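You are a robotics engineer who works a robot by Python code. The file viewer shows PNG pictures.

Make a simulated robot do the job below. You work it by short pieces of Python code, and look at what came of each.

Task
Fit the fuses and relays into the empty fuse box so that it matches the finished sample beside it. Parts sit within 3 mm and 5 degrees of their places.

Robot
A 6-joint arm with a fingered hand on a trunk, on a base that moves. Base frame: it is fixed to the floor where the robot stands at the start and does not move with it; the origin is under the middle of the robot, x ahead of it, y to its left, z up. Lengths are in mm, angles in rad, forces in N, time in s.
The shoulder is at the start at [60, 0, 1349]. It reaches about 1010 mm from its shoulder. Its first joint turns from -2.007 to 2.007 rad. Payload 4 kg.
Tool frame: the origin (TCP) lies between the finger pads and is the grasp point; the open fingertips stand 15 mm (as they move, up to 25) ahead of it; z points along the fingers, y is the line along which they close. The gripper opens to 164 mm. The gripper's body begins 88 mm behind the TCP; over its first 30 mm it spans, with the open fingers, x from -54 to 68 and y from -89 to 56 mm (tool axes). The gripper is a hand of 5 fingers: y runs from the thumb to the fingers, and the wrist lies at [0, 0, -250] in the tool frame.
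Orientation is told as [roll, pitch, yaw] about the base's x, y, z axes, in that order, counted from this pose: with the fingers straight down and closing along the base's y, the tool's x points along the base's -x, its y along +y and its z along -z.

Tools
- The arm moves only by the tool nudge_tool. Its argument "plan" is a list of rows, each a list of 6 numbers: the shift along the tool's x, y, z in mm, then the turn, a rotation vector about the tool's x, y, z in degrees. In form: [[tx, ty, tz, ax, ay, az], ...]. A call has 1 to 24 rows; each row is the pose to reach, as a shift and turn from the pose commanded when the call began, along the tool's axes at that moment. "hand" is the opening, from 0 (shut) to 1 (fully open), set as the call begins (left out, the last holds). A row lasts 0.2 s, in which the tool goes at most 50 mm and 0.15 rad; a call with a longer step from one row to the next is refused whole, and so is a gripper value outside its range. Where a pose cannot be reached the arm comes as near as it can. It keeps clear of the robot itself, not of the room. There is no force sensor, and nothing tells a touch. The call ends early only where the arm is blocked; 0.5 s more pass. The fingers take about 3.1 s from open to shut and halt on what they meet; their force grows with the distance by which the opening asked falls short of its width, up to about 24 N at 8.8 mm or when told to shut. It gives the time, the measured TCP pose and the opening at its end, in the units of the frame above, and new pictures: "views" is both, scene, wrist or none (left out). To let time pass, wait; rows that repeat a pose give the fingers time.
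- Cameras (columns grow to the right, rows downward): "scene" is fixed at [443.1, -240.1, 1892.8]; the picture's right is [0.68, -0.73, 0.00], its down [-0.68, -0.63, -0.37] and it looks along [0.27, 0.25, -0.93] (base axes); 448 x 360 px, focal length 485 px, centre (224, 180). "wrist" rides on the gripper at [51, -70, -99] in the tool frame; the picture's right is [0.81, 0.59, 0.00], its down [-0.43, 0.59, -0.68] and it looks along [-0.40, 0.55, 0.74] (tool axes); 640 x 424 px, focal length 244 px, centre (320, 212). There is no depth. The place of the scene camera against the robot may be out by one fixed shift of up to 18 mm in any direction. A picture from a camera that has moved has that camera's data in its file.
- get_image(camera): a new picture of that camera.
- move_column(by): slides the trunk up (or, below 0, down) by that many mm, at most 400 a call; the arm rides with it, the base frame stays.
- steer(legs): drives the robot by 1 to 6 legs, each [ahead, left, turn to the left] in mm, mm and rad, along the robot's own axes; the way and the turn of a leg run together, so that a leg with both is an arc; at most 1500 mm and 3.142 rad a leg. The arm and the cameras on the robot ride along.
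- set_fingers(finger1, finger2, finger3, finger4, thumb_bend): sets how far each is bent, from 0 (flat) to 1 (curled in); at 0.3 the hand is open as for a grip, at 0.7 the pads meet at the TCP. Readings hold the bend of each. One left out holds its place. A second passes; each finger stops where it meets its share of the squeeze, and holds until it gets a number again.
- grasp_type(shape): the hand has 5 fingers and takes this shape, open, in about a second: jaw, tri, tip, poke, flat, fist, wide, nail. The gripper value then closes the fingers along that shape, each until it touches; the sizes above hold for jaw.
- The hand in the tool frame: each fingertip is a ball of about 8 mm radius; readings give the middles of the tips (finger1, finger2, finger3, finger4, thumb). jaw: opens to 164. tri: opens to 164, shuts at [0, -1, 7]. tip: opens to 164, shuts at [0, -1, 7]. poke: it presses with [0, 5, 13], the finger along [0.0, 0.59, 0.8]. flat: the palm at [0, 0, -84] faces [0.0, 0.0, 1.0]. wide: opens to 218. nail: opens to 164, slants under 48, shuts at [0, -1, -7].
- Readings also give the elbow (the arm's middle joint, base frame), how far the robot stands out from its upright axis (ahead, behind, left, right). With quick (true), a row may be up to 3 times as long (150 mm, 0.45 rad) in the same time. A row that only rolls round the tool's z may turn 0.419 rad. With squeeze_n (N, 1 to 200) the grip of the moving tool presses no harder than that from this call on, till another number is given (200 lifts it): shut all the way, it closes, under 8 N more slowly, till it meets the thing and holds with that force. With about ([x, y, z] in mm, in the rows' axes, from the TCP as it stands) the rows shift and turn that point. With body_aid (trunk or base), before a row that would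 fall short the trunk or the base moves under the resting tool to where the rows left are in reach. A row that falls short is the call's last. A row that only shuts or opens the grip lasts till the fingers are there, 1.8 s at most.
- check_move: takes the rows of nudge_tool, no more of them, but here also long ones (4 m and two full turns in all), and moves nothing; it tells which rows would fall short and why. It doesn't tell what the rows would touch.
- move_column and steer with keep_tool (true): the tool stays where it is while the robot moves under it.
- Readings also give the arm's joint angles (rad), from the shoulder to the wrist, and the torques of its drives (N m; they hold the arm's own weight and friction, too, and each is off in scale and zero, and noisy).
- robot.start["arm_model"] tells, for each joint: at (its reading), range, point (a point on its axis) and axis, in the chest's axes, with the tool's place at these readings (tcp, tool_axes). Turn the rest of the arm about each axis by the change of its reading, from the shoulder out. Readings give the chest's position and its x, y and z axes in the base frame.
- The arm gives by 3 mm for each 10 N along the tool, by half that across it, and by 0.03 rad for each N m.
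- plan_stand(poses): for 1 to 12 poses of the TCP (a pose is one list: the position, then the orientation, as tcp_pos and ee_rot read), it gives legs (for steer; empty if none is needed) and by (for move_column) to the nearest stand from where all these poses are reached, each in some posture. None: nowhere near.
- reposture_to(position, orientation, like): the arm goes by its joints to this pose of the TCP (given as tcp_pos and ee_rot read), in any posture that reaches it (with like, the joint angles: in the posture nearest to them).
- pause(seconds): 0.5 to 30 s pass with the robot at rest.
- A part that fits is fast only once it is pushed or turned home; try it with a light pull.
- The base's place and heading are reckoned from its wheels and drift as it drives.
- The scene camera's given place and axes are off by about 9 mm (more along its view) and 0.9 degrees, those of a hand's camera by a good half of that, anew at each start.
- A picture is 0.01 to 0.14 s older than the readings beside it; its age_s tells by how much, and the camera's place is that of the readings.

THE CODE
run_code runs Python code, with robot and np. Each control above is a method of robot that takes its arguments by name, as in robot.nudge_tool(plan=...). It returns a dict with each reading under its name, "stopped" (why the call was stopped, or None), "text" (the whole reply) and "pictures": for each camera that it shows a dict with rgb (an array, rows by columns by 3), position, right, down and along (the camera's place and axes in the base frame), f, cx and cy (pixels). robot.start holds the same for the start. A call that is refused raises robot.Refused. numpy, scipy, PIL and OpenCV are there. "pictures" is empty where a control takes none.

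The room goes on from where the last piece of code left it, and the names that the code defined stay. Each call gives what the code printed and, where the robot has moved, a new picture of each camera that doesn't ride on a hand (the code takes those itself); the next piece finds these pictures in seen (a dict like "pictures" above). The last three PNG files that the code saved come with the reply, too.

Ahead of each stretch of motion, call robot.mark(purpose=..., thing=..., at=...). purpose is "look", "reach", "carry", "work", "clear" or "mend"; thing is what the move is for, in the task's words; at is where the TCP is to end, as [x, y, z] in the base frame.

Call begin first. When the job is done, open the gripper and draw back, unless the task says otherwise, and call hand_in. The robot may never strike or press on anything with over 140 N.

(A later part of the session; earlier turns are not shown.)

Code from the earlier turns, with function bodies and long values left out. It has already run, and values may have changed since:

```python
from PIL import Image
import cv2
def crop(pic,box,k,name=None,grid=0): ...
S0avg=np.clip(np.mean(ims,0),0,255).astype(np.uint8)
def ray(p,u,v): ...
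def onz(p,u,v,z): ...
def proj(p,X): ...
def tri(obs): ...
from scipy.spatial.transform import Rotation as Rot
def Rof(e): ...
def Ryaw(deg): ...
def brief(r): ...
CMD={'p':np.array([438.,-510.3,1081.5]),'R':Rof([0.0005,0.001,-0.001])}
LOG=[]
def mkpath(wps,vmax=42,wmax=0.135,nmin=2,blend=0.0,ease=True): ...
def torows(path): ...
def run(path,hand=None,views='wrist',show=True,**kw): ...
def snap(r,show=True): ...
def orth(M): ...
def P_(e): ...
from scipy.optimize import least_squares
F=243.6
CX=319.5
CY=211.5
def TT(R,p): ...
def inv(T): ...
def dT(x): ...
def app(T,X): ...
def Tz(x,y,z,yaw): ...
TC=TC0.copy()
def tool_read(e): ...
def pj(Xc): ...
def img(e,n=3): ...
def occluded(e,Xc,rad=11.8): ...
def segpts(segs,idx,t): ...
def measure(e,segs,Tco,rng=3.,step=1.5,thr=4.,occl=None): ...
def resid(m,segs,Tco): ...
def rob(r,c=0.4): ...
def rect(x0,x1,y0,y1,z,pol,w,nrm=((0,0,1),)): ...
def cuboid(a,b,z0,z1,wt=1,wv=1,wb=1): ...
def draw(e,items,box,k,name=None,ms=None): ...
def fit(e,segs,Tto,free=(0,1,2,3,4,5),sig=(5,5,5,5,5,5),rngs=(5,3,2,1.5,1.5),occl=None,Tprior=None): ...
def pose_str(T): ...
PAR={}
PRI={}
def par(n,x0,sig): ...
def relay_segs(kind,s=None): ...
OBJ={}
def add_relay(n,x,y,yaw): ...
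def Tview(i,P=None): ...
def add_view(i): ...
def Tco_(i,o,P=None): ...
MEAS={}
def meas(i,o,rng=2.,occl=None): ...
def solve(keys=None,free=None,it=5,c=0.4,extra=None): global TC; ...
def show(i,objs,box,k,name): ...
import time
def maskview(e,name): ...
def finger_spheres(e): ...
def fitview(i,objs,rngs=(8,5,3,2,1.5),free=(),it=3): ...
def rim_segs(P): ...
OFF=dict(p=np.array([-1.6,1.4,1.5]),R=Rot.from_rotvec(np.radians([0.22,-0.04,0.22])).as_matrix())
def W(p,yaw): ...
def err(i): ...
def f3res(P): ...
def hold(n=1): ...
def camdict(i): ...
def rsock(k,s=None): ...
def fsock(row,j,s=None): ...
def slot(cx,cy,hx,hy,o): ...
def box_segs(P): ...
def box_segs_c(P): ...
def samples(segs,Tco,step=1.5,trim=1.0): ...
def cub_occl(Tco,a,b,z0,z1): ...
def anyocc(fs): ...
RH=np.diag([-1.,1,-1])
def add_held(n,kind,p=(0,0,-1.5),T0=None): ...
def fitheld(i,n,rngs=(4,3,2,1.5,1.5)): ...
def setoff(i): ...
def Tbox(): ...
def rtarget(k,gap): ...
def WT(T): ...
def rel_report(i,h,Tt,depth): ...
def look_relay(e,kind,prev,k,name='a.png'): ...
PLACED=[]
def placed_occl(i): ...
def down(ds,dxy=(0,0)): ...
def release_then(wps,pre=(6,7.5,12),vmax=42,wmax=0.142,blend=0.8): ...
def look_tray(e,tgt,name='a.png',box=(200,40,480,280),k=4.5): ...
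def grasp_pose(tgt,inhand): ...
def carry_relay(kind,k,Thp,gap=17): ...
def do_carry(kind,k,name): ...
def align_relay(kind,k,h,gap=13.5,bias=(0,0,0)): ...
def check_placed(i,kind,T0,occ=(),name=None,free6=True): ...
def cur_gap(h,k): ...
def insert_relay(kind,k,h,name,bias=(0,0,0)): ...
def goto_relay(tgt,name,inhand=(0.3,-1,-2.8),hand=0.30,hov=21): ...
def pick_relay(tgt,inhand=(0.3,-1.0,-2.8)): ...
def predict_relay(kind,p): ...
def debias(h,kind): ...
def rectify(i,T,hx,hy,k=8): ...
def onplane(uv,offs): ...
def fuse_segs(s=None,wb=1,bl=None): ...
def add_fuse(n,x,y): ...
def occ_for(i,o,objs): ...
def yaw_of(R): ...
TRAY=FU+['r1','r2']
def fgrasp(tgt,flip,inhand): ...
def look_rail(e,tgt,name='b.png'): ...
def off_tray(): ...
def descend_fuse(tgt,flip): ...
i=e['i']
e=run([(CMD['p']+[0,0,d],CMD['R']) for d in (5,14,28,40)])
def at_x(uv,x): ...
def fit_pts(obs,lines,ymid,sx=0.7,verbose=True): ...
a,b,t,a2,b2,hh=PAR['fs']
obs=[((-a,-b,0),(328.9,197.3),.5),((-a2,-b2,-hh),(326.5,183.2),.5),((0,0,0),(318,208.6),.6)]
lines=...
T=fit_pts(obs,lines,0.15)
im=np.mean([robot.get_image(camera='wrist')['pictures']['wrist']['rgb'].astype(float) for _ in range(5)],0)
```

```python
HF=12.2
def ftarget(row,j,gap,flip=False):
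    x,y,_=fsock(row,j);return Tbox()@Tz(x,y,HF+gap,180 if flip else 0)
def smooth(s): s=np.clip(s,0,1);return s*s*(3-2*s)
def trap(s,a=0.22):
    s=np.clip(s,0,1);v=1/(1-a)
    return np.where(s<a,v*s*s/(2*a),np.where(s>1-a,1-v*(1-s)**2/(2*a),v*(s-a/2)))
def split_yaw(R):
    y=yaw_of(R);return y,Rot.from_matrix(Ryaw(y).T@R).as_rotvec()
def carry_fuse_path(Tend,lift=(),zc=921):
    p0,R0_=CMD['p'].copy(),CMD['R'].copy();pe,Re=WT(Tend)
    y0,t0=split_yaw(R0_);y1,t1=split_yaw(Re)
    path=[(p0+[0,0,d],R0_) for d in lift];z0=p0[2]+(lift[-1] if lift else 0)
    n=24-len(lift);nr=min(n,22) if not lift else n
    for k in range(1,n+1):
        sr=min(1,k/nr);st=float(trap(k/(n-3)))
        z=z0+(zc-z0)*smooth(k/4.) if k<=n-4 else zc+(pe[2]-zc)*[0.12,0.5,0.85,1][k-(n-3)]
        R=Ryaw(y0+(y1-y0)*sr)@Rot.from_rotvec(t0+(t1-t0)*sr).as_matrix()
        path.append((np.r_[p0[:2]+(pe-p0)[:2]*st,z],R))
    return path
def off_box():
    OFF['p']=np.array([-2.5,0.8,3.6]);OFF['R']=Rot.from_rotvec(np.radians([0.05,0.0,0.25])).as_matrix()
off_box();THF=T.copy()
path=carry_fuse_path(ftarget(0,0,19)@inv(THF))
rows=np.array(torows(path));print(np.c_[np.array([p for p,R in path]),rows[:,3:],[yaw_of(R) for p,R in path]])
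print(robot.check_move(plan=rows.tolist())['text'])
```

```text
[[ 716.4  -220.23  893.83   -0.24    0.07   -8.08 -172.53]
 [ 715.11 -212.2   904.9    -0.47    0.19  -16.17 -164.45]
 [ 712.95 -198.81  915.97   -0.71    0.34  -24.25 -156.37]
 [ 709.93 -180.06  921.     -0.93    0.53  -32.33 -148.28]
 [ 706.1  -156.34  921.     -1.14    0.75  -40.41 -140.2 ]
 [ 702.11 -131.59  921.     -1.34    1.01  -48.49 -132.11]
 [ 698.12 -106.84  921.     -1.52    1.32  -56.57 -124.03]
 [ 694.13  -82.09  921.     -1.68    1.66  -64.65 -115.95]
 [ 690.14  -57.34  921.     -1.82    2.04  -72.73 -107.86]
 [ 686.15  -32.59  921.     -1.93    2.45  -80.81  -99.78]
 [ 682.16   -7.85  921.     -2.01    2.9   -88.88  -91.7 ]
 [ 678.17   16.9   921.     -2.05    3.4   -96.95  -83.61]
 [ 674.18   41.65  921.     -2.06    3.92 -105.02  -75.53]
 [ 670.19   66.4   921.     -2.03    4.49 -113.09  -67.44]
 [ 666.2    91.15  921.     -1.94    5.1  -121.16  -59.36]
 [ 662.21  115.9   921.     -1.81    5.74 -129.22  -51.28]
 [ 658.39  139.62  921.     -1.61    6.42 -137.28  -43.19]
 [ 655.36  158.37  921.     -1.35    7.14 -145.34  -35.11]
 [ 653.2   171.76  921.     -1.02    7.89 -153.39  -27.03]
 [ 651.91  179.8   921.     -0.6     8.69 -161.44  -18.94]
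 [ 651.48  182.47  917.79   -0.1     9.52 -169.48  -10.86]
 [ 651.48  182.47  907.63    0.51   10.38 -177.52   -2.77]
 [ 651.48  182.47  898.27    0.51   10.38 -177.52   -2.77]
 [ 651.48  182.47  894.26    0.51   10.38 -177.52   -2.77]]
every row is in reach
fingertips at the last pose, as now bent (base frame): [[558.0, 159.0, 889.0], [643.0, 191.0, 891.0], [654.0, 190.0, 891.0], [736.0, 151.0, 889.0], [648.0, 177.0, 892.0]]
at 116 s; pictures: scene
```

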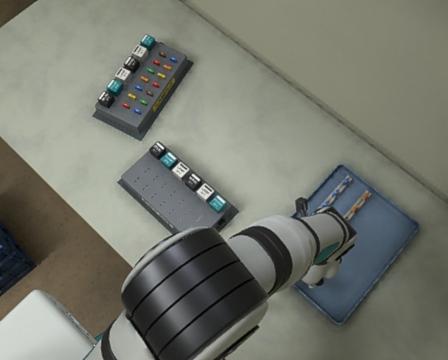

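```python
e=run(path,squeeze_n=9)
PF=[]
def placed_objs():
    return [o for o in OBJ if o[:2]=='P_']
for k,kind in enumerate(['black','teal','white','black','white','teal']):
    OBJ['P_r%d'%k]=dict(blocks=['box'],T=lambda P,k=k:Tz(*P['box'])@Tz(*rsock(k)[:2],25,-90),segs=lambda P,kind=kind:relay_segs(kind)[-4:])
def look_box(e,held=True):
    i=e['i'];add_view(i);PRI['v%d'%i][1][:]=[.8,.8,.8,.12,.12,.12]
    hc=[cub_occl(inv(TC)@TT(RH,[0,0,0]),11,5,-23,4)] if held else []
    for rg in (3.5,2.5,1.5,1.2):
        po=placed_occl(i)
        meas(i,'box',rg,anyocc(hc+po))
        if (i,'box') in MEAS:
            m=MEAS[(i,'box')];m['w']=np.where(m['idx']>=len(box_segs_c(PAR))-4,m['w']*0.5,m['w'])
        for n,o in enumerate(placed_objs()): meas(i,o,max(rg,1.5),anyocc(hc+po[:n]+po[n+1:]))
        sd=solve([(i,o) for o in ['box']+placed_objs()],free=['v%d'%i],c=max(.4,rg/4),extra={},it=3)
    q={o:(len(MEAS[(i,o)]['t']),round(float(np.median(np.abs(resid(MEAS[(i,o)],OBJ[o]['segs'](PAR),Tco_(i,o))/MEAS[(i,o)]['w']))),2)) for o in ['box']+placed_objs() if (i,o) in MEAS}
    print('  fits',q);print('  v',PAR['v%d'%i],'arm err',*err(i))
look_box(e)
show(e['i'],['box']+placed_objs(),(100,0,540,300),3,'b.png')
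crop(e['pic'],(290,150,360,230),13,'a.png',5);
```

```text
#51 cmd [651.48 182.47 894.26]
t 120.9 stop None tcp [648.3, 183.7, 896.5] rot [0.109, 0.002, -0.046] w 2.3
  tips [[89.1, -29.3, 4.9], [5.3, 7.8, 5.5], [-6.1, 7.6, 7.5], [-89.0, -28.5, 5.3], [0.2, -8.4, 6.4]] bend [0.27, 0.69, 0.69, 0.27, 0.7]
  q [-0.623, 0.668, 0.0, 1.883, 0.178, 0.527, -1.052] tau [0.87, -20.54, -2.02, -6.41, 0.22, -0.08, 0.06] chest [176.4, -139.3, 1208.6] base [173.7, -143.3, 0.002]
  fits {'box': (426, 0.12)}
  v [ 0.29 -0.12  0.23 -0.   -0.02 -0.05] arm err [-4.6   1.02  3.32] [ 0.01 -0.06  0.07]
at 121 s; pictures: scene, b.png, a.png
```

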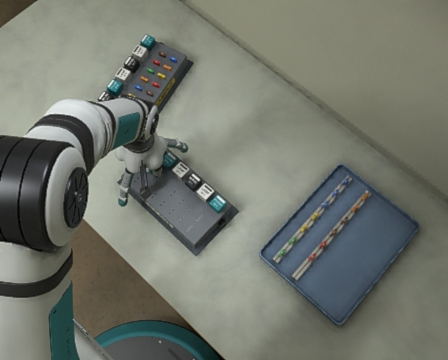

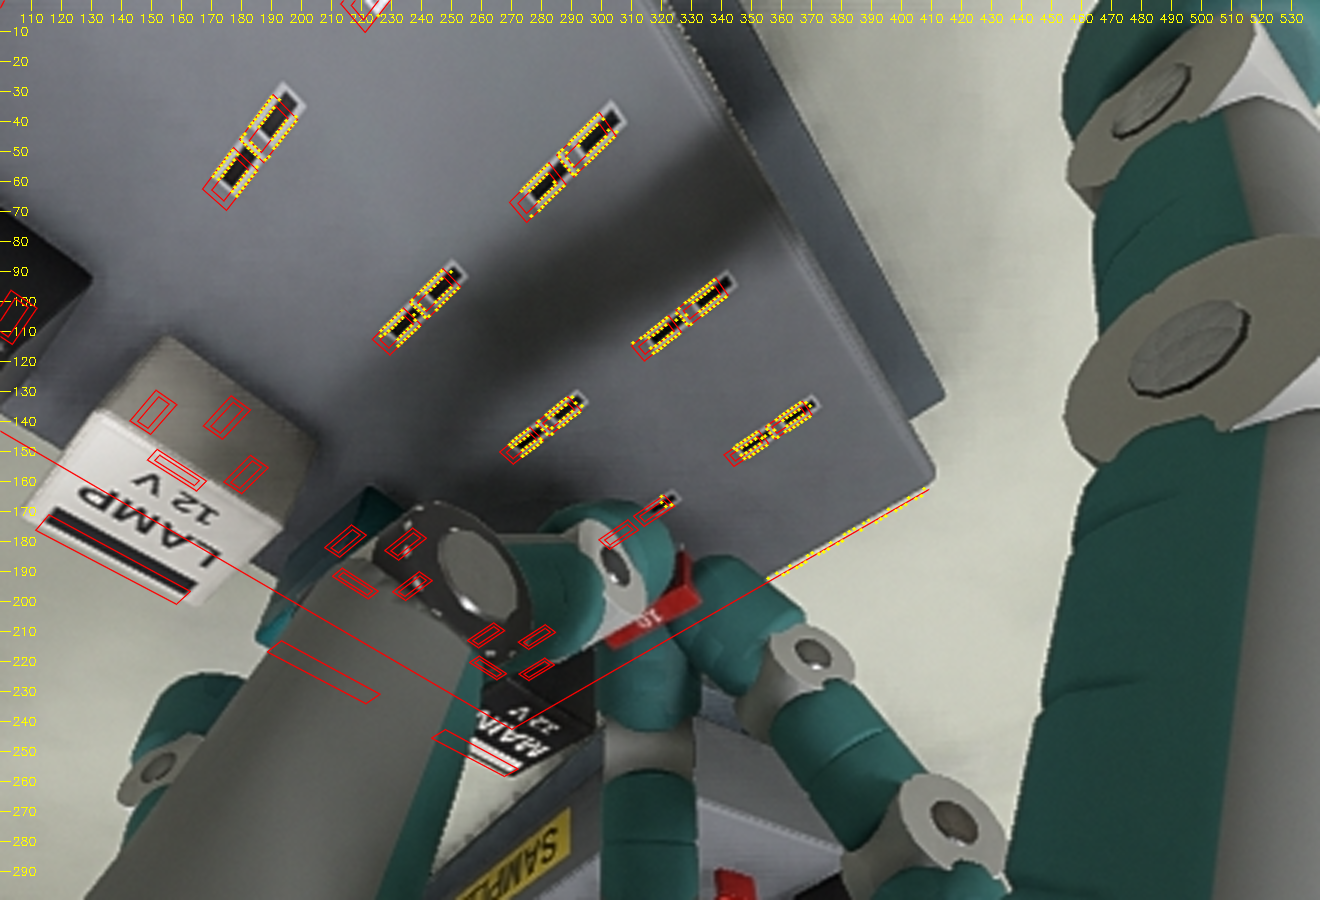

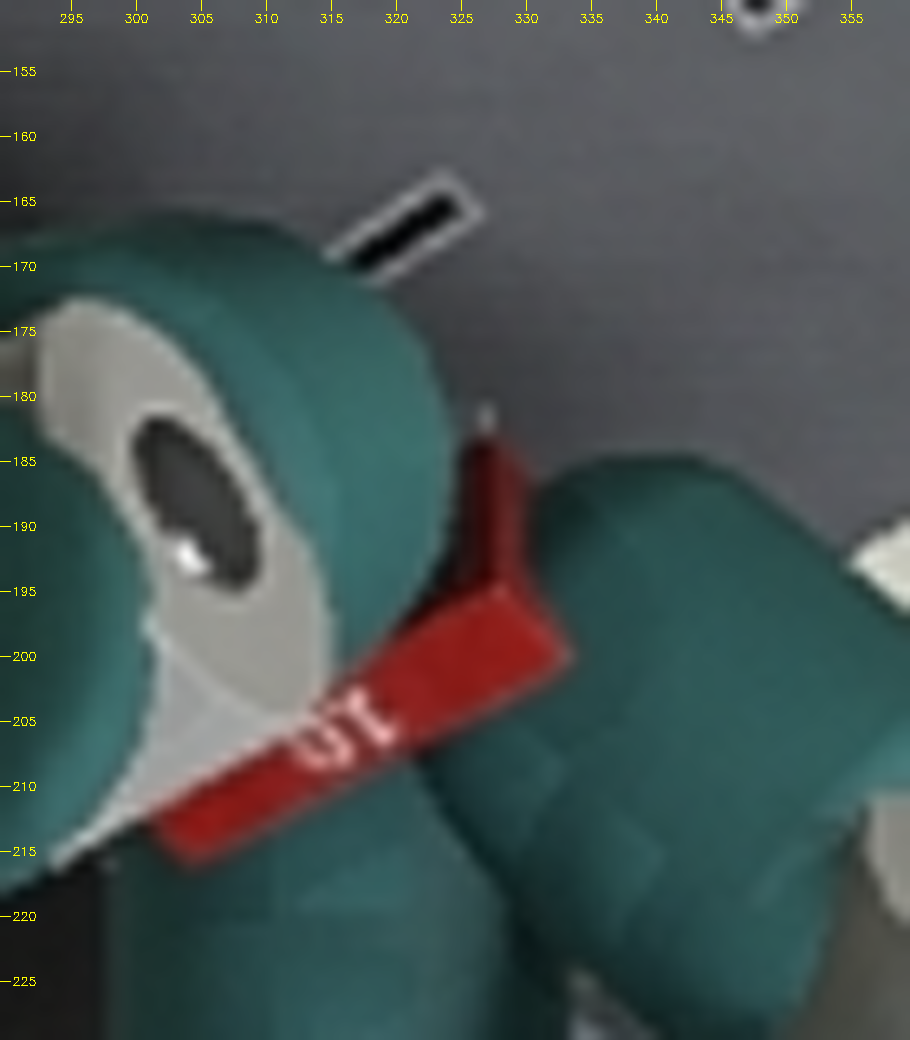

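```python
def scene_shift(a,b,box):
    x0,y0,x1,y1=box;A_=cv2.cvtColor(a[y0:y1,x0:x1],cv2.COLOR_RGB2GRAY).astype(np.float32);B_=cv2.cvtColor(b[y0:y1,x0:x1],cv2.COLOR_RGB2GRAY).astype(np.float32)
    M=np.eye(2,3,dtype=np.float32);cc,M=cv2.findTransformECC(A_,B_,M,cv2.MOTION_TRANSLATION,(3,100,1e-6),None,1);return round(cc,3),M[:,2]
now=robot.get_image(camera='scene')['pictures']['scene']['rgb']
print('box front corner',scene_shift(S0avg,now,(184,236,208,260)),'box right corner',scene_shift(S0avg,now,(226,206,244,224)),'tray',scene_shift(S0avg,now,(255,243,270,263)),'sample',scene_shift(S0avg,now,(178,52,198,72)))
def coarse_box(i,hc,span=4.5):
    best=None;oc=anyocc(hc+placed_occl(i)) 
    for dx in np.arange(-span,span+.1,1.5):
        for dy in (-2.4,-1.2,0,1.2,2.4):
            PAR['v%d'%i][:]=[dx,dy,0,0,0,0];sc=0
            m=measure(LOG[i],box_segs_c(PAR),Tco_(i,'box'),1.5,step=2.5,occl=oc)
            if m is not None and len(m['t']): r=resid(m,box_segs_c(PAR),Tco_(i,'box'))/m['w'];sc=(m['w']*np.exp(-0.5*(r/0.8)**2)).sum()
            for o in placed_objs():
                m=measure(LOG[i],OBJ[o]['segs'](PAR),Tco_(i,o),1.5,step=2.5,occl=anyocc(hc) if hc else None)
                if m is not None and len(m['t']): r=resid(m,OBJ[o]['segs'](PAR),Tco_(i,o))/m['w'];sc+=(m['w']*np.exp(-0.5*(r/0.8)**2)).sum()
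            if best is None or sc>best[0]: best=(sc,dx,dy)
    PAR['v%d'%i][:]=[best[1],best[2],0,0,0,0];return best
def placed_occl(i,skip=None):
    Ci=inv(Tview(i)@TC);return [cub_occl(Ci@Tbox()@T,a,b,z0,1.5) for n,(T,a,b,z0) in enumerate(PLACED) if n!=skip]
PIDX={'P_r%d'%k:5-k for k in range(6)}
def look_box(e,held=True,coarse=True):
    i=e['i'];add_view(i);PRI['v%d'%i][1][:]=[2,2,1.2,.12,.12,.12]
    hc=[cub_occl(inv(TC)@TT(RH,[0,0,0]),11,5,-23,4)] if held else []
    if coarse: coarse_box(i,hc)
    else: PAR['v%d'%i][:3]=PAR['v%d'%(i-1)][:3]
    for rg in (2.5,2,1.5,1.2,1.2):
        meas(i,'box',rg,anyocc(hc+placed_occl(i)))
        if (i,'box') in MEAS:
            m=MEAS[(i,'box')];m['w']=np.where(m['idx']>=len(box_segs_c(PAR))-4,m['w']*0.5,m['w'])
        for o in placed_objs(): meas(i,o,max(rg,1.5),anyocc(hc+placed_occl(i,PIDX[o])))
        sd=solve([(i,o) for o in ['box']+placed_objs()],free=['v%d'%i],c=max(.4,rg/4),extra={},it=3)
    q={o:(len(MEAS[(i,o)]['t']),round(float(np.median(np.abs(resid(MEAS[(i,o)],OBJ[o]['segs'](PAR),Tco_(i,o))/MEAS[(i,o)]['w']))),2)) for o in ['box']+placed_objs() if (i,o) in MEAS}
    print('  fits',q);print('  v',PAR['v%d'%i],'arm err',*err(i))
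t0=time.time();look_box(LOG[51]);print(time.time()-t0)
show(51,['box']+placed_objs(),(100,0,540,300),3,'b.png');
```

```text
box front corner (0.997, array([-0.02,  0.04], dtype=float32)) box right corner (0.972, array([-0.17, -0.06], dtype=float32)) tray (0.914, array([0.43, 0.29], dtype=float32)) sample (1.0, array([-0.  , -0.01], dtype=float32))
  fits {'box': (630, 0.11), 'P_r0': (29, 0.19), 'P_r2': (69, 0.15), 'P_r3': (105, 0.13)}
  v [-1.98  0.01  0.2   0.11 -0.13 -0.06] arm err [-2.31  1.04  3.35] [-0.1  -0.16  0.07]
3.8822426795959473
at 121 s; pictures: b.png
```

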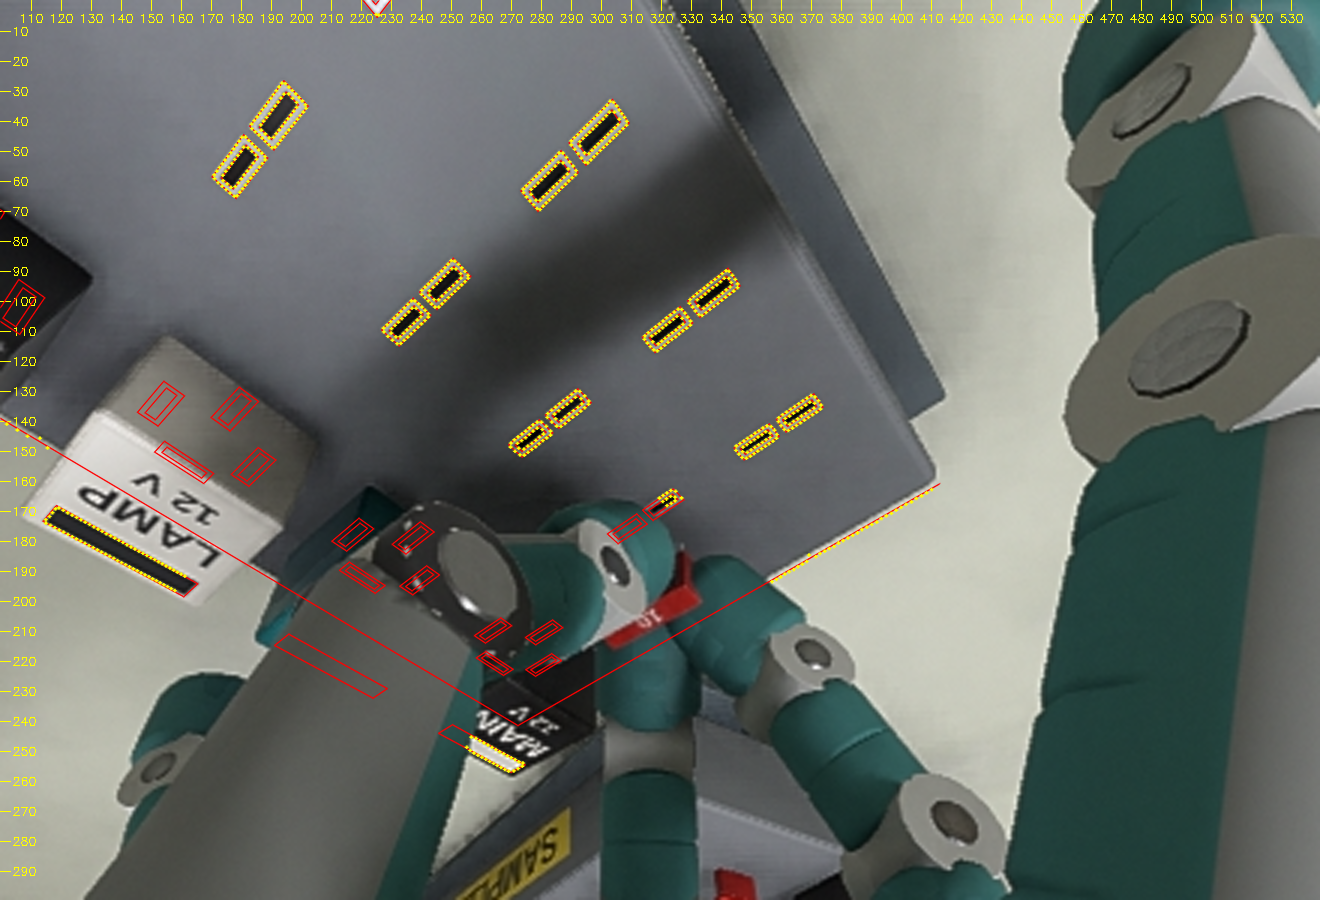

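```python
def held_fuse_segs(s=None):
    a,b,t,a2,b2,h=PAR['fs'] if s is None else s
    return [((-a,b,0),(a,b,0),None,0,None,1),((-a,-b,0),(-a,b,0),None,0,None,1.5),((a,-b*0.3,0),(a,b,0),None,0,None,1.5),((-a,-b,0),(-3.5,-b,0),None,0,None,1),
            ((-a2,-b2,-h),(-a2,b2*0.8,-h),None,0,None,1.5),((-a2,-b2,-h),(-a2,-b2,-3),None,0,None,0.8),((-a2,-b2,-h),(-a2+2.0,-b2,-h),None,0,None,1)]
def measure_free(e,segs,Tco,rng,step=1.0):
    global occluded
    keep=occluded;occluded=lambda e,Xc,rad=0:np.zeros(len(Xc),bool)
    try: return measure(e,segs,Tco,rng,step=step,thr=2.5)
    finally: occluded=keep
def avg_img(e,n=4):
    if 'avg' not in e and e is LOG[-1]:
        im=np.mean([e['pic']['rgb'].astype(np.float32)]+[robot.get_image(camera='wrist')['pictures']['wrist']['rgb'].astype(np.float32) for _ in range(n)],0)
        e['avg']=True;e['im']=im.astype(np.float32)
def fit_fuse(e,T0,rngs=(3,2,1.5,1.2,1.2),name='a.png',sig=(1.0,1.5,1.5,5,2,2.5),ys=0.5):
    avg_img(e);segs=held_fuse_segs();Ci=inv(TC);x=np.zeros(6);sig=np.array(sig)
    tp=np.array(e['r']['fingertips']);ymid=(tp[4,1]+(tp[1,1]+tp[2,1])/2)/2
    for rg in rngs:
        m=measure_free(e,segs,Ci@T0@dT(x),rg)
        def f(x):
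            Th=T0@dT(x);return np.r_[rob(resid(m,segs,Ci@Th),max(.35,rg/4))/0.5,x/sig,(np.array([0,ymid,6.5])-Th[:3,3])@Th[:3,1]/ys]
        s=least_squares(f,x);x=s.x
    T=T0@dT(x);sd=np.sqrt(np.diag(np.linalg.inv(s.jac.T@s.jac)));r=resid(m,segs,Ci@T)/m['w']
    print('  held',pose_str(T),'sd',sd,'n',len(r),'med',round(np.median(np.abs(r)),2),'ymid',round(ymid,2),round(f(x)[-1]*ys,2),'tip',app(T,[0,0,-18.5]))
    if name: draw(e,[(segs+fuse_segs(bl=PAR['bl'])[-4:-2],Ci@T,(0,255,255))],(290,155,350,225),14,name,[m])
    return T
T0=TT(RH,[-0.1,-0.1,-1.5])
THF=fit_fuse(LOG[51],T0)
def frel(i,Th,row,j,flip=False):
    D=inv(ftarget(row,j,0,flip))@Tview(i)@Th;tip=app(D,[0,0,-18.5])+[0,0,18.5]
    print('  fuse vs seat: top',D[:3,3],'blades',tip,'rpy',Rot.from_matrix(D[:3,:3]).as_euler('xyz',degrees=True));return D
frel(51,THF,0,0);
```

```text
held [ 0.34 -1.06 -1.61] rpy [-176.91    1.23 -178.66] sd [0.24 0.33 0.47 1.12 0.83 0.7 ] n 62 med 0.14 ymid -0.35 0.28 tip [-0.08 -0.08 16.86]
  fuse vs seat: top [-0.39 -1.85 18.67] blades [ 0.12  1.11 18.91] rpy [ 9.3  -1.01 -3.51]
at 121 s; pictures: a.png
```

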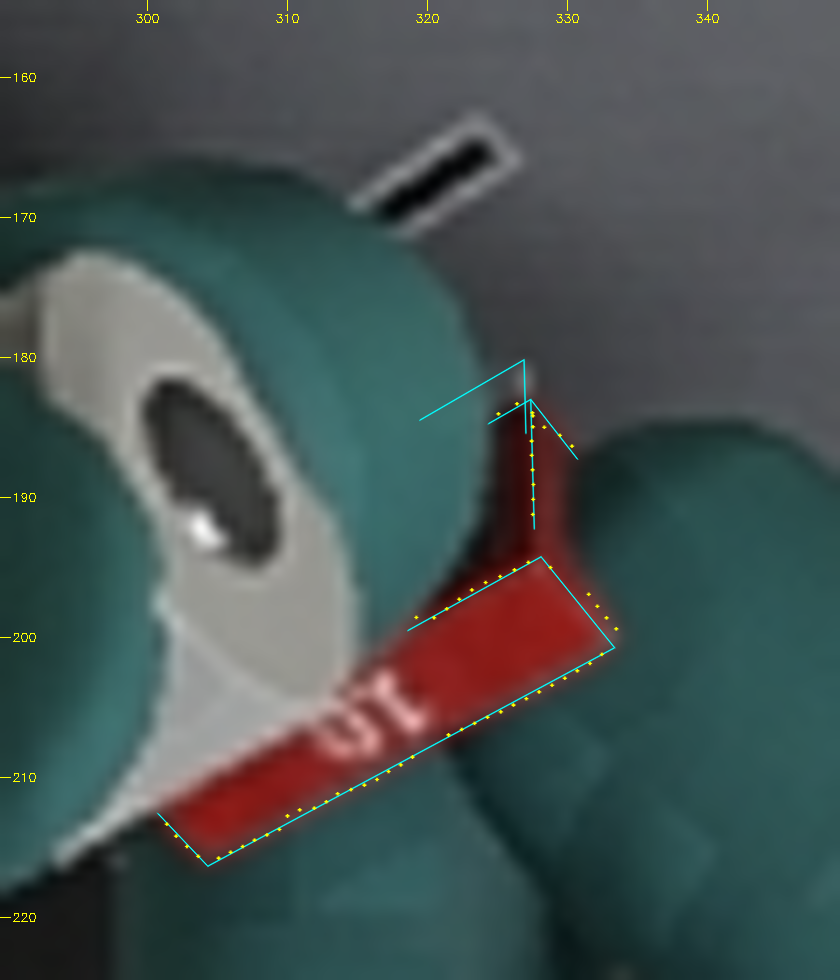

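```python
def held_fuse_segs(s=None):
    a,b,t,a2,b2,h=PAR['fs'] if s is None else s
    return [((-a,b,0),(a,b,0),None,0,None,1),((-a,0,-1.6),(-a,b,-1.6),None,0,None,1.2),((a,-b*0.3,0),(a,b,0),None,0,None,1.5),((-a,-b,0),(-3.5,-b,0),None,0,None,1),
            ((-a2,-b2,-h),(-a2,b2*0.8,-h),None,0,None,1.5),((-a2,-b2,-h),(-a2,-b2,-3),None,0,None,0.8),((-a2,-b2,-h),(-a2+2.0,-b2,-h),None,0,None,1)]
THF=fit_fuse(LOG[51],TT(RH,[0,-0.8,-1.5]),name=None)
setoff(51)
e=run(mkpath([WT(ftarget(0,0,8.7)@inv(THF))],vmax=8,wmax=0.06))
look_box(e);THF=fit_fuse(e,THF);frel(e['i'],THF,0,0)
show(e['i'],['box']+placed_objs(),(240,90,400,250),6,'b.png');
```

```text
held [ 0.25 -1.09 -1.64] rpy [-176.47    0.44 -179.11] sd [0.24 0.33 0.46 1.18 0.92 0.76] n 58 med 0.1 ymid -0.35 0.24 tip [ 0.09  0.05 16.83]
#52 cmd [651.72 184.1  884.08]
t 122.3 stop None tcp [649.0, 184.2, 887.9] rot [-0.058, 0.015, 0.004] w 2.3
  tips [[89.1, -29.3, 4.9], [5.3, 7.8, 5.5], [-6.1, 7.6, 7.5], [-89.0, -28.5, 5.3], [0.2, -8.4, 6.4]] bend [0.27, 0.7, 0.69, 0.27, 0.7]
  q [-0.682, 0.74, 0.0, 1.773, -0.056, 0.674, -0.846] tau [0.51, -20.98, -2.04, -7.76, 0.12, 0.34, 0.06] chest [176.4, -139.2, 1208.6] base [173.7, -143.3, 0.002]
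  fits {'box': (660, 0.09), 'P_r0': (25, 0.32), 'P_r2': (79, 0.19), 'P_r3': (112, 0.15)}
  v [-0.96  0.25 -0.51  0.11 -0.15  0.06] arm err [-2.01  0.41  4.41] [0.09 0.02 0.05]
  held [ 0.47 -1.49 -2.12] rpy [-176.47   -0.6  -179.48] sd [0.23 0.32 0.51 1.19 0.93 0.77] n 59 med 0.18 ymid -0.35 0.61 tip [ 0.65 -0.35 16.34]
  fuse vs seat: top [ 0.11 -1.   10.27] blades [-0.29 -0.94 10.28] rpy [0.19 1.24 0.29]
at 122 s; pictures: scene, a.png, b.png
```

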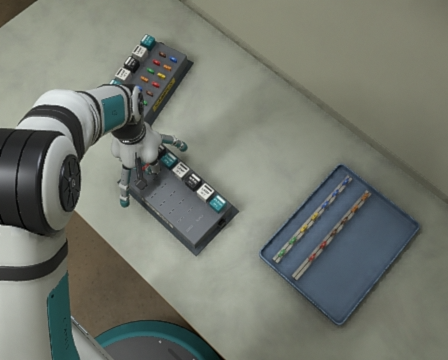

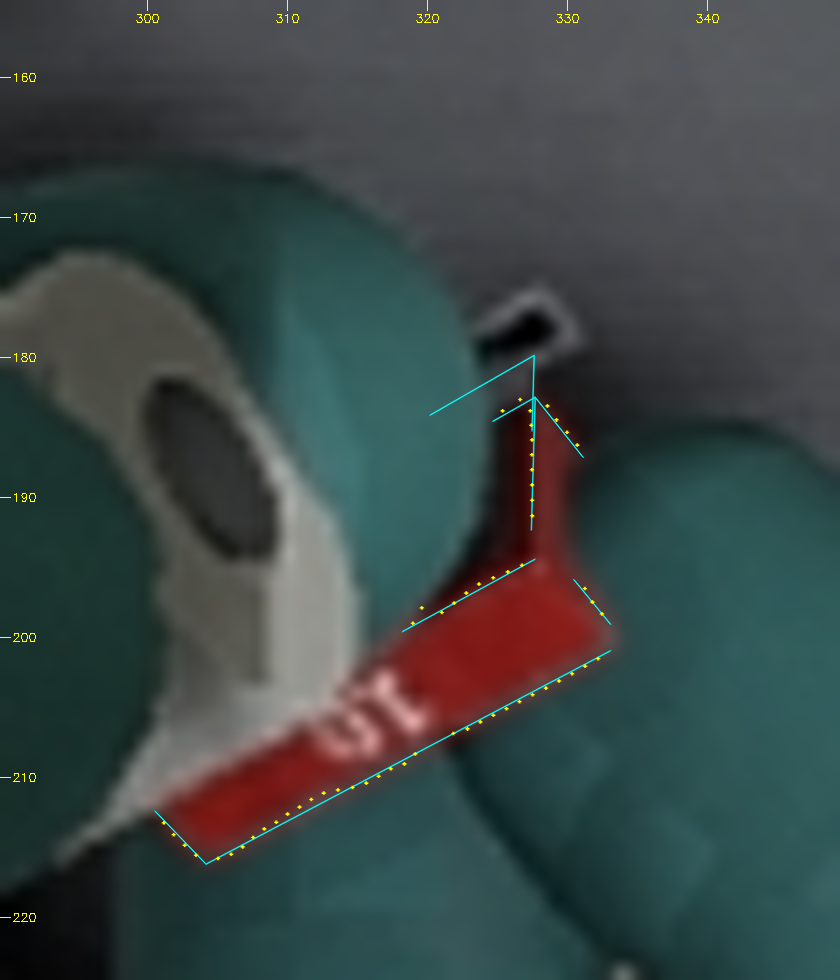

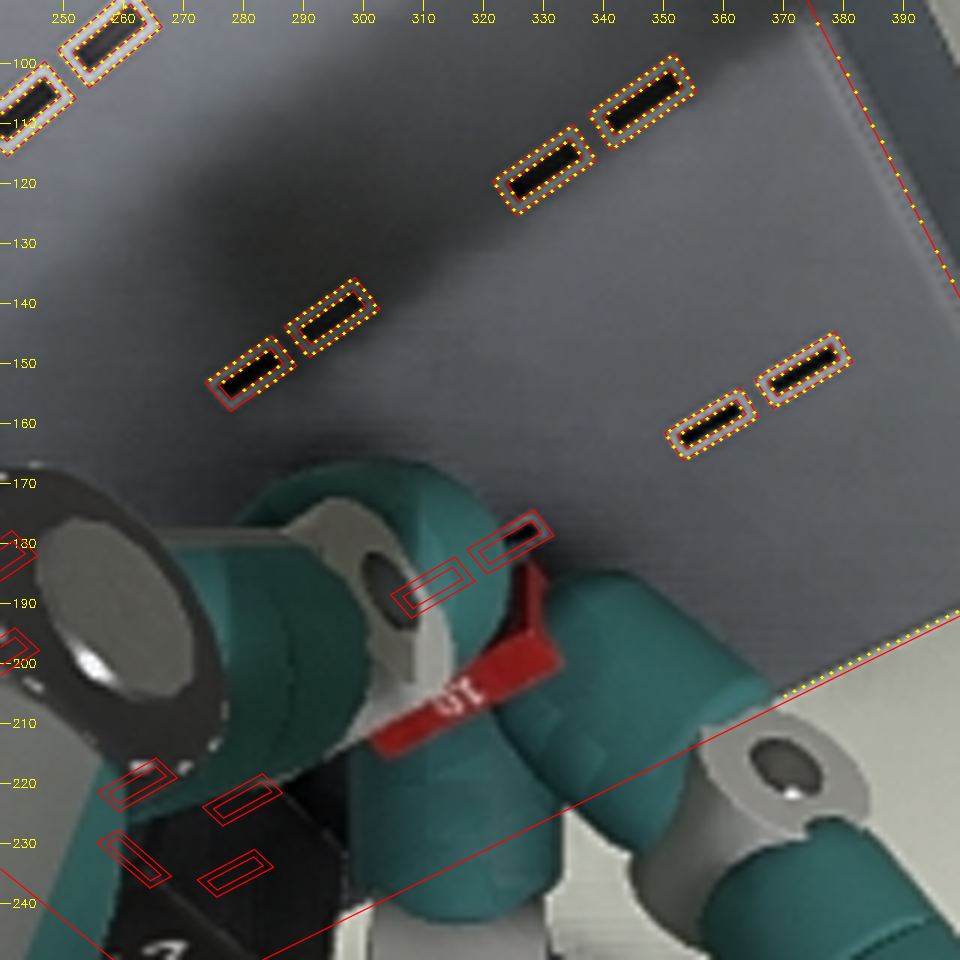

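```python
THF=TT(RH,[0.35,-1.3,-1.9])@dT(np.array([0,0,0,3.5,0,-0.7]));print(pose_str(THF))
setoff(52);robot.mark(purpose='work',thing='red fuse',at=[648,184,880])
e=run([WT(ftarget(0,0,g)@inv(THF)) for g in (9,7,5,3)])
look_box(e);T=fit_fuse(e,THF);frel(e['i'],T,0,0)
print('tool over box top',Tview(e['i'])[2,3]-PAR['box'][2])
```

```text
[ 0.35 -1.3  -1.9 ] rpy [-176.5    -0.02 -179.3 ]
#53 cmd [651.53 184.92 877.04]
t 123.3 stop None tcp [649.2, 185.0, 881.8] rot [-0.057, -0.001, 0.003] w 2.4
  tips [[89.1, -29.3, 4.9], [5.3, 7.8, 5.5], [-6.1, 7.8, 6.5], [-89.0, -28.5, 5.3], [0.2, -9.0, 6.1]] bend [0.27, 0.7, 0.7, 0.27, 0.69]
  q [-0.688, 0.75, 0.0, 1.773, -0.07, 0.654, -0.829] tau [-0.27, -17.99, -2.24, -6.13, 0.07, 0.17, 0.13] chest [176.0, -139.4, 1208.7] base [173.8, -143.3, 0.002]
  fits {'box': (665, 0.1), 'P_r0': (24, 0.29), 'P_r2': (82, 0.18), 'P_r3': (101, 0.14)}
  v [-0.48 -0.65 -0.57  0.12 -0.09  0.05] arm err [-1.8   0.72  6.01] [ 0.19 -0.05  0.21]
  held [ 0.44 -1.75 -2.82] rpy [-175.05    0.45 -178.39] sd [0.27 0.35 0.56 1.37 1.17 0.91] n 60 med 0.17 ymid -0.6 0.35 tip [ 0.25 -0.16 15.62]
  fuse vs seat: top [ 0.13 -0.09  5.53] blades [0.33 0.41 5.54] rpy [ 1.56 -0.59 -0.72]
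tool over box top 14.815958864609797
at 123 s; pictures: scene, a.png
```

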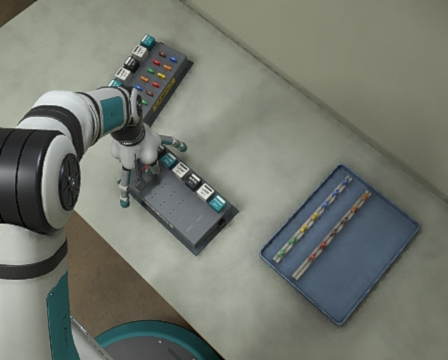

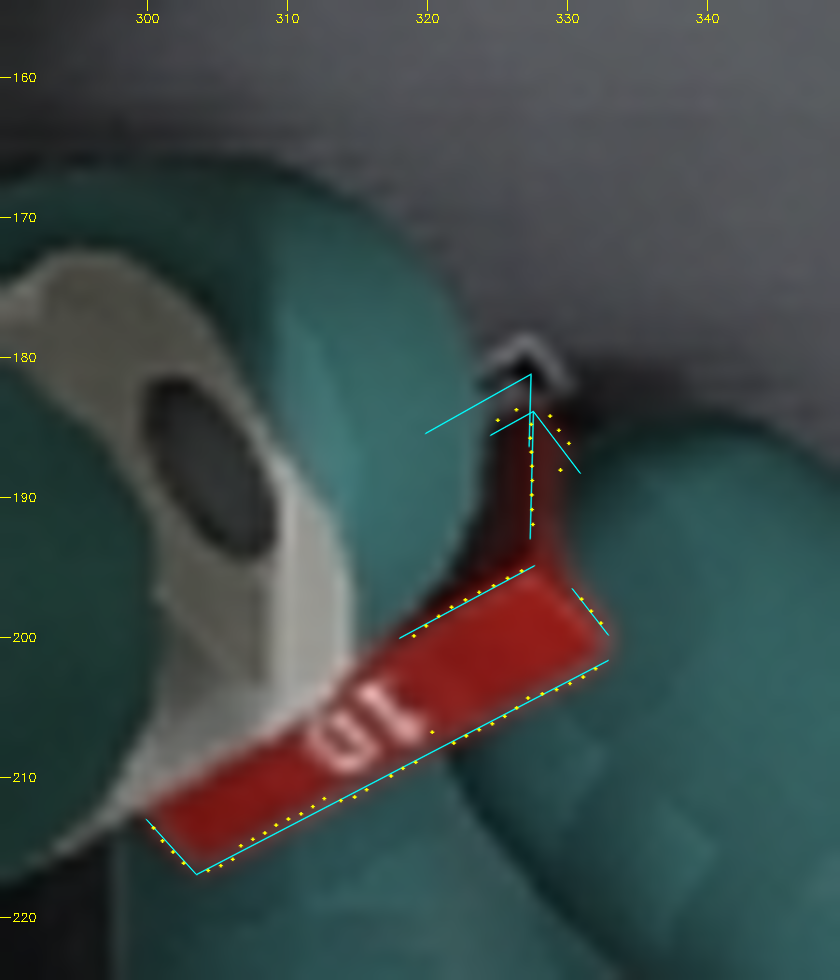

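```python
e=run(down([1.5,3]))
look_box(e,coarse=False);T=fit_fuse(e,T);frel(e['i'],T,0,0)
print('tool over box top',Tview(e['i'])[2,3]-PAR['box'][2])
```

```text
#54 cmd [651.53 184.92 874.04]
t 123.9 stop None tcp [648.9, 185.5, 881.8] rot [-0.057, -0.002, 0.003] w 2.7
  tips [[89.1, -29.3, 4.9], [6.6, 6.1, 6.6], [-5.9, 5.8, 6.1], [-89.0, -28.5, 5.3], [-0.5, -10.0, 7.0]] bend [0.27, 0.7, 0.7, 0.27, 0.69]
  q [-0.689, 0.754, 0.0, 1.772, -0.07, 0.651, -0.829] tau [0.68, -16.65, -1.77, -4.69, 0.07, 0.22, 0.07] chest [174.9, -139.8, 1209.9] base [173.7, -143.3, 0.002]
  fits {'box': (655, 0.1), 'P_r0': (24, 0.23), 'P_r2': (84, 0.2), 'P_r3': (95, 0.15)}
  v [-0.9  -0.1  -0.81  0.08 -0.12  0.02] arm err [-1.75  1.21  7.73] [ 0.22 -0.13  0.19]
  held [ 0.95 -2.54 -3.95] rpy [-176.51    0.66 -178.97] sd [0.24 0.32 0.53 1.03 1.08 0.8 ] n 60 med 0.13 ymid -2.03 -0.1 tip [ 0.71 -1.42 14.52]
  fuse vs seat: top [-0.34 -0.33  5.43] blades [-0.06 -0.29  5.43] rpy [ 0.12 -0.85 -0.16]
tool over box top 13.541244262565442
at 124 s; pictures: scene, a.png
```

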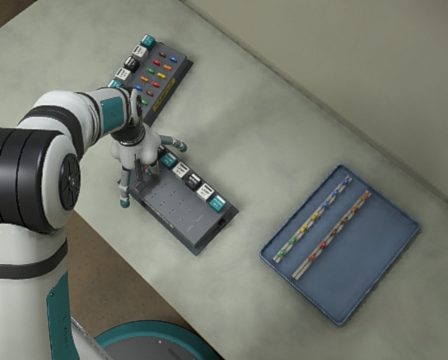

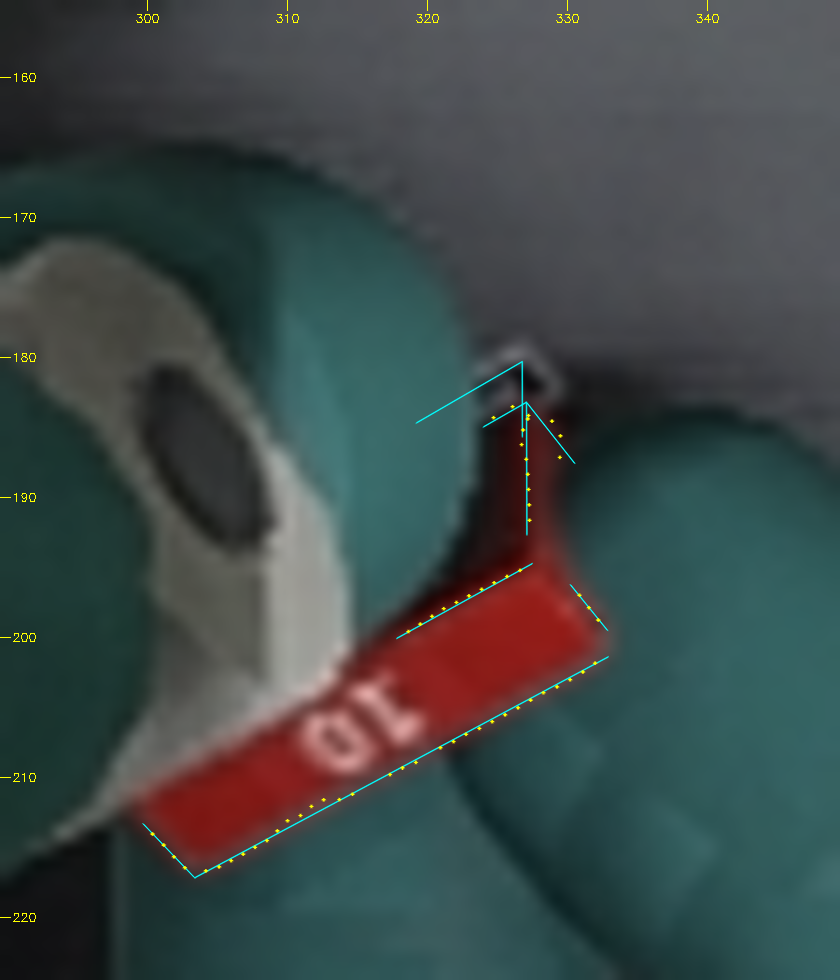

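```python
e=run([(CMD['p']+[0,0,d],CMD['R']) for d in (3.5,4.5,8,11)],hand=0.065)
look_box(e);i=e['i']
Tw=ftarget(0,0,5);T=inv(Tview(i))@Tw
T=fit_fuse(e,T,ys=50,sig=(1,1,1.5,3,2,2));frel(i,T,0,0)
print('tool over box top',Tview(e['i'])[2,3]-PAR['box'][2])
# pin length of the relays, from the tray floor under the rail
c=camdict(32);print([onz(c,440,187.5,z) for z in (826,828,830)])
```

```text
#55 cmd [651.53 184.92 885.04]
t 125.1 stop None tcp [648.6, 185.5, 889.0] rot [-0.06, 0.004, 0.002] w 11.4
  tips [[91.7, -30.6, 5.1], [7.7, 8.5, 5.0], [-8.1, 9.1, 6.7], [-92.1, -30.8, 4.3], [-0.1, -13.3, 7.2]] bend [0.25, 0.69, 0.69, 0.25, 0.67]
  q [-0.688, 0.737, 0.0, 1.778, -0.07, 0.663, -0.831] tau [1.46, -21.39, -2.18, -7.72, 0.04, 0.22, 0.09] chest [175.8, -138.6, 1208.8] base [173.8, -143.3, 0.002]
  fits {'box': (639, 0.09), 'P_r0': (36, 0.22), 'P_r2': (75, 0.2), 'P_r3': (112, 0.16)}
  v [-0.51  0.55 -0.49  0.12 -0.12  0.01] arm err [-2.23  0.37  3.53] [0.1  0.06 0.18]
  held [ 0.12 -2.59  3.53] rpy [-172.9    -0.05 -179.81] sd [0.29 0.35 0.61 1.76 0.95 0.72] n 56 med 0.13 ymid -2.25 -0.03 tip [ 0.12 -0.3  21.89]
  fuse vs seat: top [ 0.03 -1.66  4.77] blades [-0.01 -0.49  4.81] rpy [3.6  0.09 0.63]
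tool over box top 20.338739393493597
[array([ 708.01, -230.82,  826.  ]), array([ 708.69, -232.63,  828.  ]), array([ 709.37, -234.44,  830.  ])]
at 125 s; pictures: scene, a.png
```

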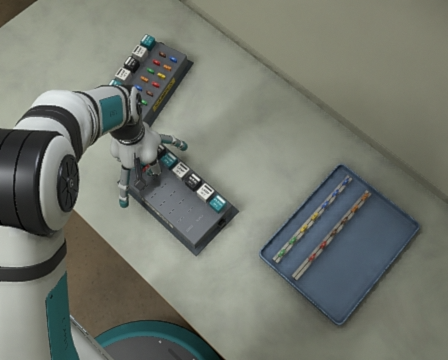

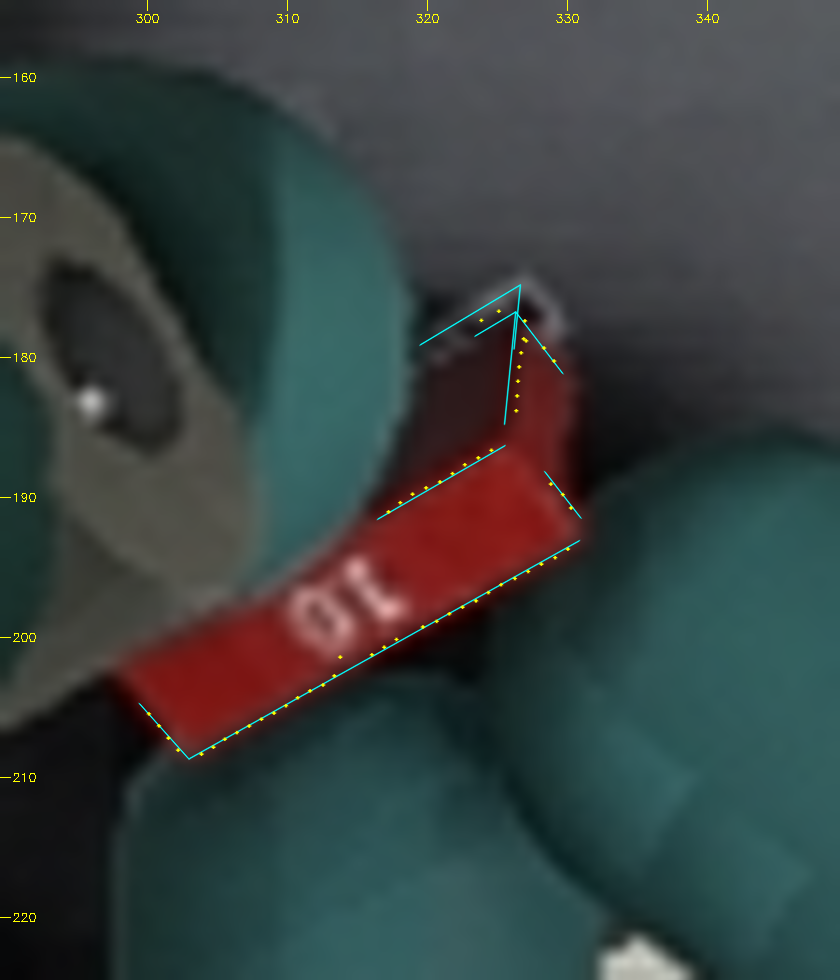

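```python
def zoom(e,box,k,gam=0.6,items=(),name=None):
    im=np.clip(255*(e['im']/255)**gam*1.15,0,255).astype(np.uint8);ee=dict(pic=dict(rgb=im));return draw(ee,items,box,k,name)
ims=[];ims2=[]
for i in (51,52,53,54,55):
    x,y,_=fsock(0,0);s=PAR['bs'];sl=rect(x-s[6]-s[9],x-s[6]+s[9],y-s[10],y+s[10],0,0,1)
    b=(315,160,335,192)
    ims.append(zoom(LOG[i],b,14));ims2.append(zoom(LOG[i],b,14,items=[(sl,Tco_(i,'box'),(0,255,0))]))
Image.fromarray(np.vstack([np.hstack(ims),np.hstack(ims2)])).save('a.png')
crop(LOG[20]['pic'],(245,225,375,285),10,'b.png',5);
```

```text
at 125 s; pictures: a.png, b.png
```

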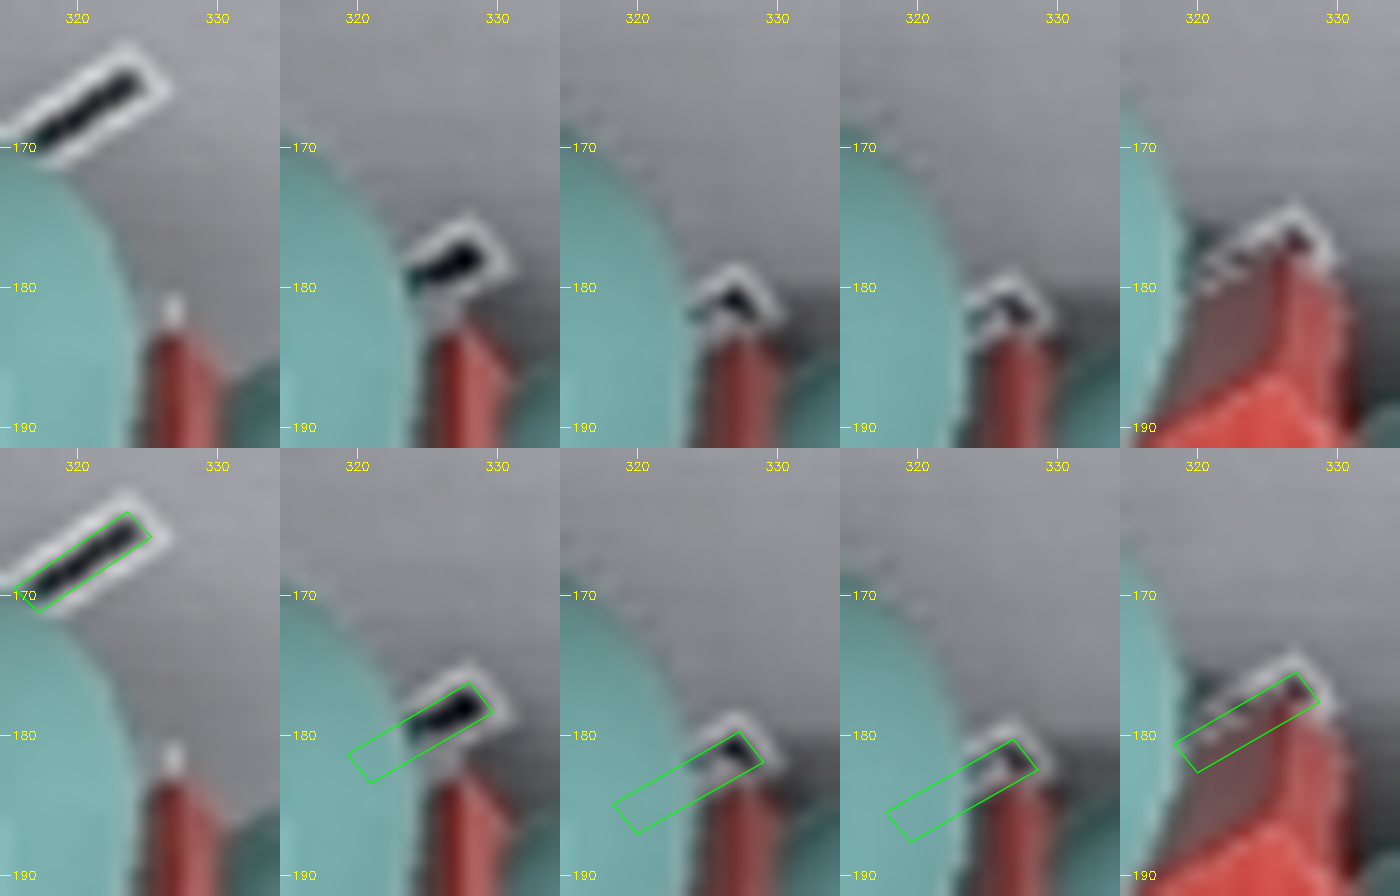

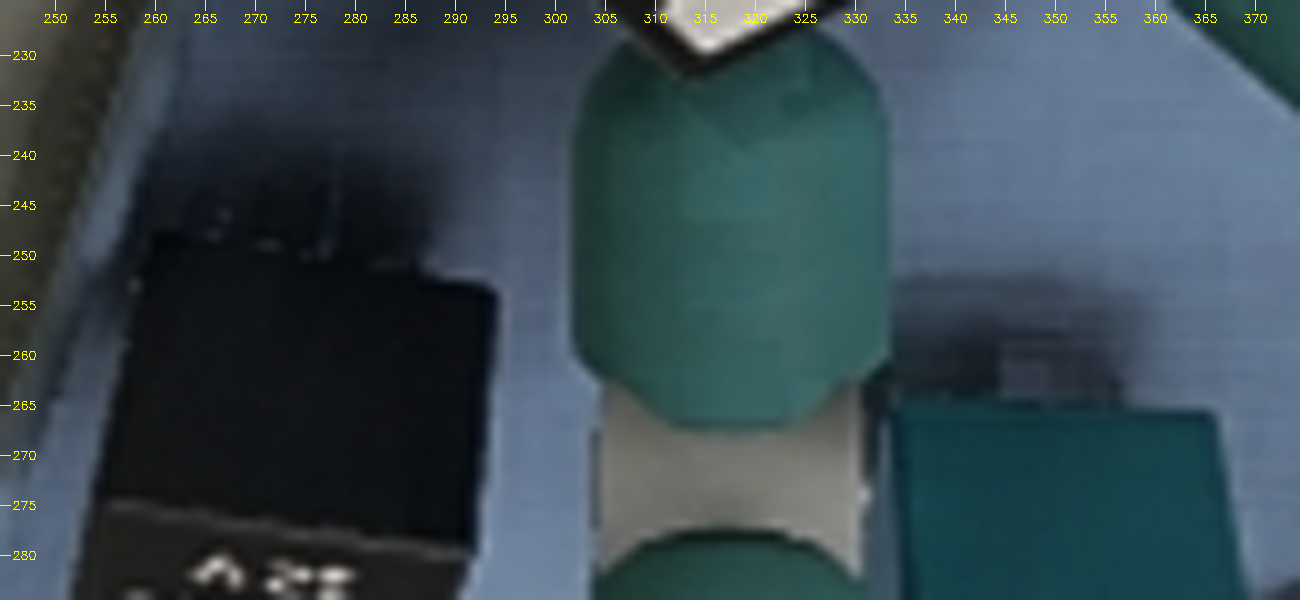

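```python
e=run(hold(1),hand=0.0,squeeze_n=15)
look_box(e,coarse=False);i=e['i']
T=fit_fuse(e,TT(RH,[0.2,-0.5,2.5]),rngs=(4,3,2,1.5,1.2));frel(i,T,0,0)
print('tool over box top',Tview(e['i'])[2,3]-PAR['box'][2])
```

```text
#56 cmd [651.53 184.92 885.04]
t 126.0 stop None tcp [648.9, 184.8, 888.2] rot [-0.06, 0.004, 0.002] w 4.1
  tips [[107.9, -35.8, -6.0], [6.3, 8.8, 5.8], [-5.7, 8.3, 7.3], [-108.1, -35.1, -7.2], [0.2, -7.6, 5.8]] bend [0.1, 0.69, 0.69, 0.09, 0.69]
  q [-0.688, 0.738, 0.0, 1.778, -0.07, 0.663, -0.831] tau [1.09, -22.11, -2.0, -6.94, 0.0, 0.18, 0.06] chest [175.9, -138.5, 1208.7] base [173.7, -143.3, 0.002]
  fits {'box': (639, 0.09), 'P_r0': (25, 0.31), 'P_r2': (79, 0.18), 'P_r3': (112, 0.19)}
  v [-0.89  0.38 -0.23  0.11 -0.12  0.09] arm err [-2.21  0.46  3.05] [0.15 0.02 0.19]
  held [0.17 0.11 4.98] rpy [ 175.51   -0.81 -179.63] sd [0.27 0.37 0.56 1.35 1.36 1.03] n 49 med 0.2 ymid 0.48 0.49 tip [ 0.44 -1.34 23.42]
  fuse vs seat: top [-0.04  1.04  2.68] blades [-0.28 -1.52  2.86] rpy [-7.93  0.81  0.42]
tool over box top 19.85956172162753
at 126 s; pictures: scene, a.png
```

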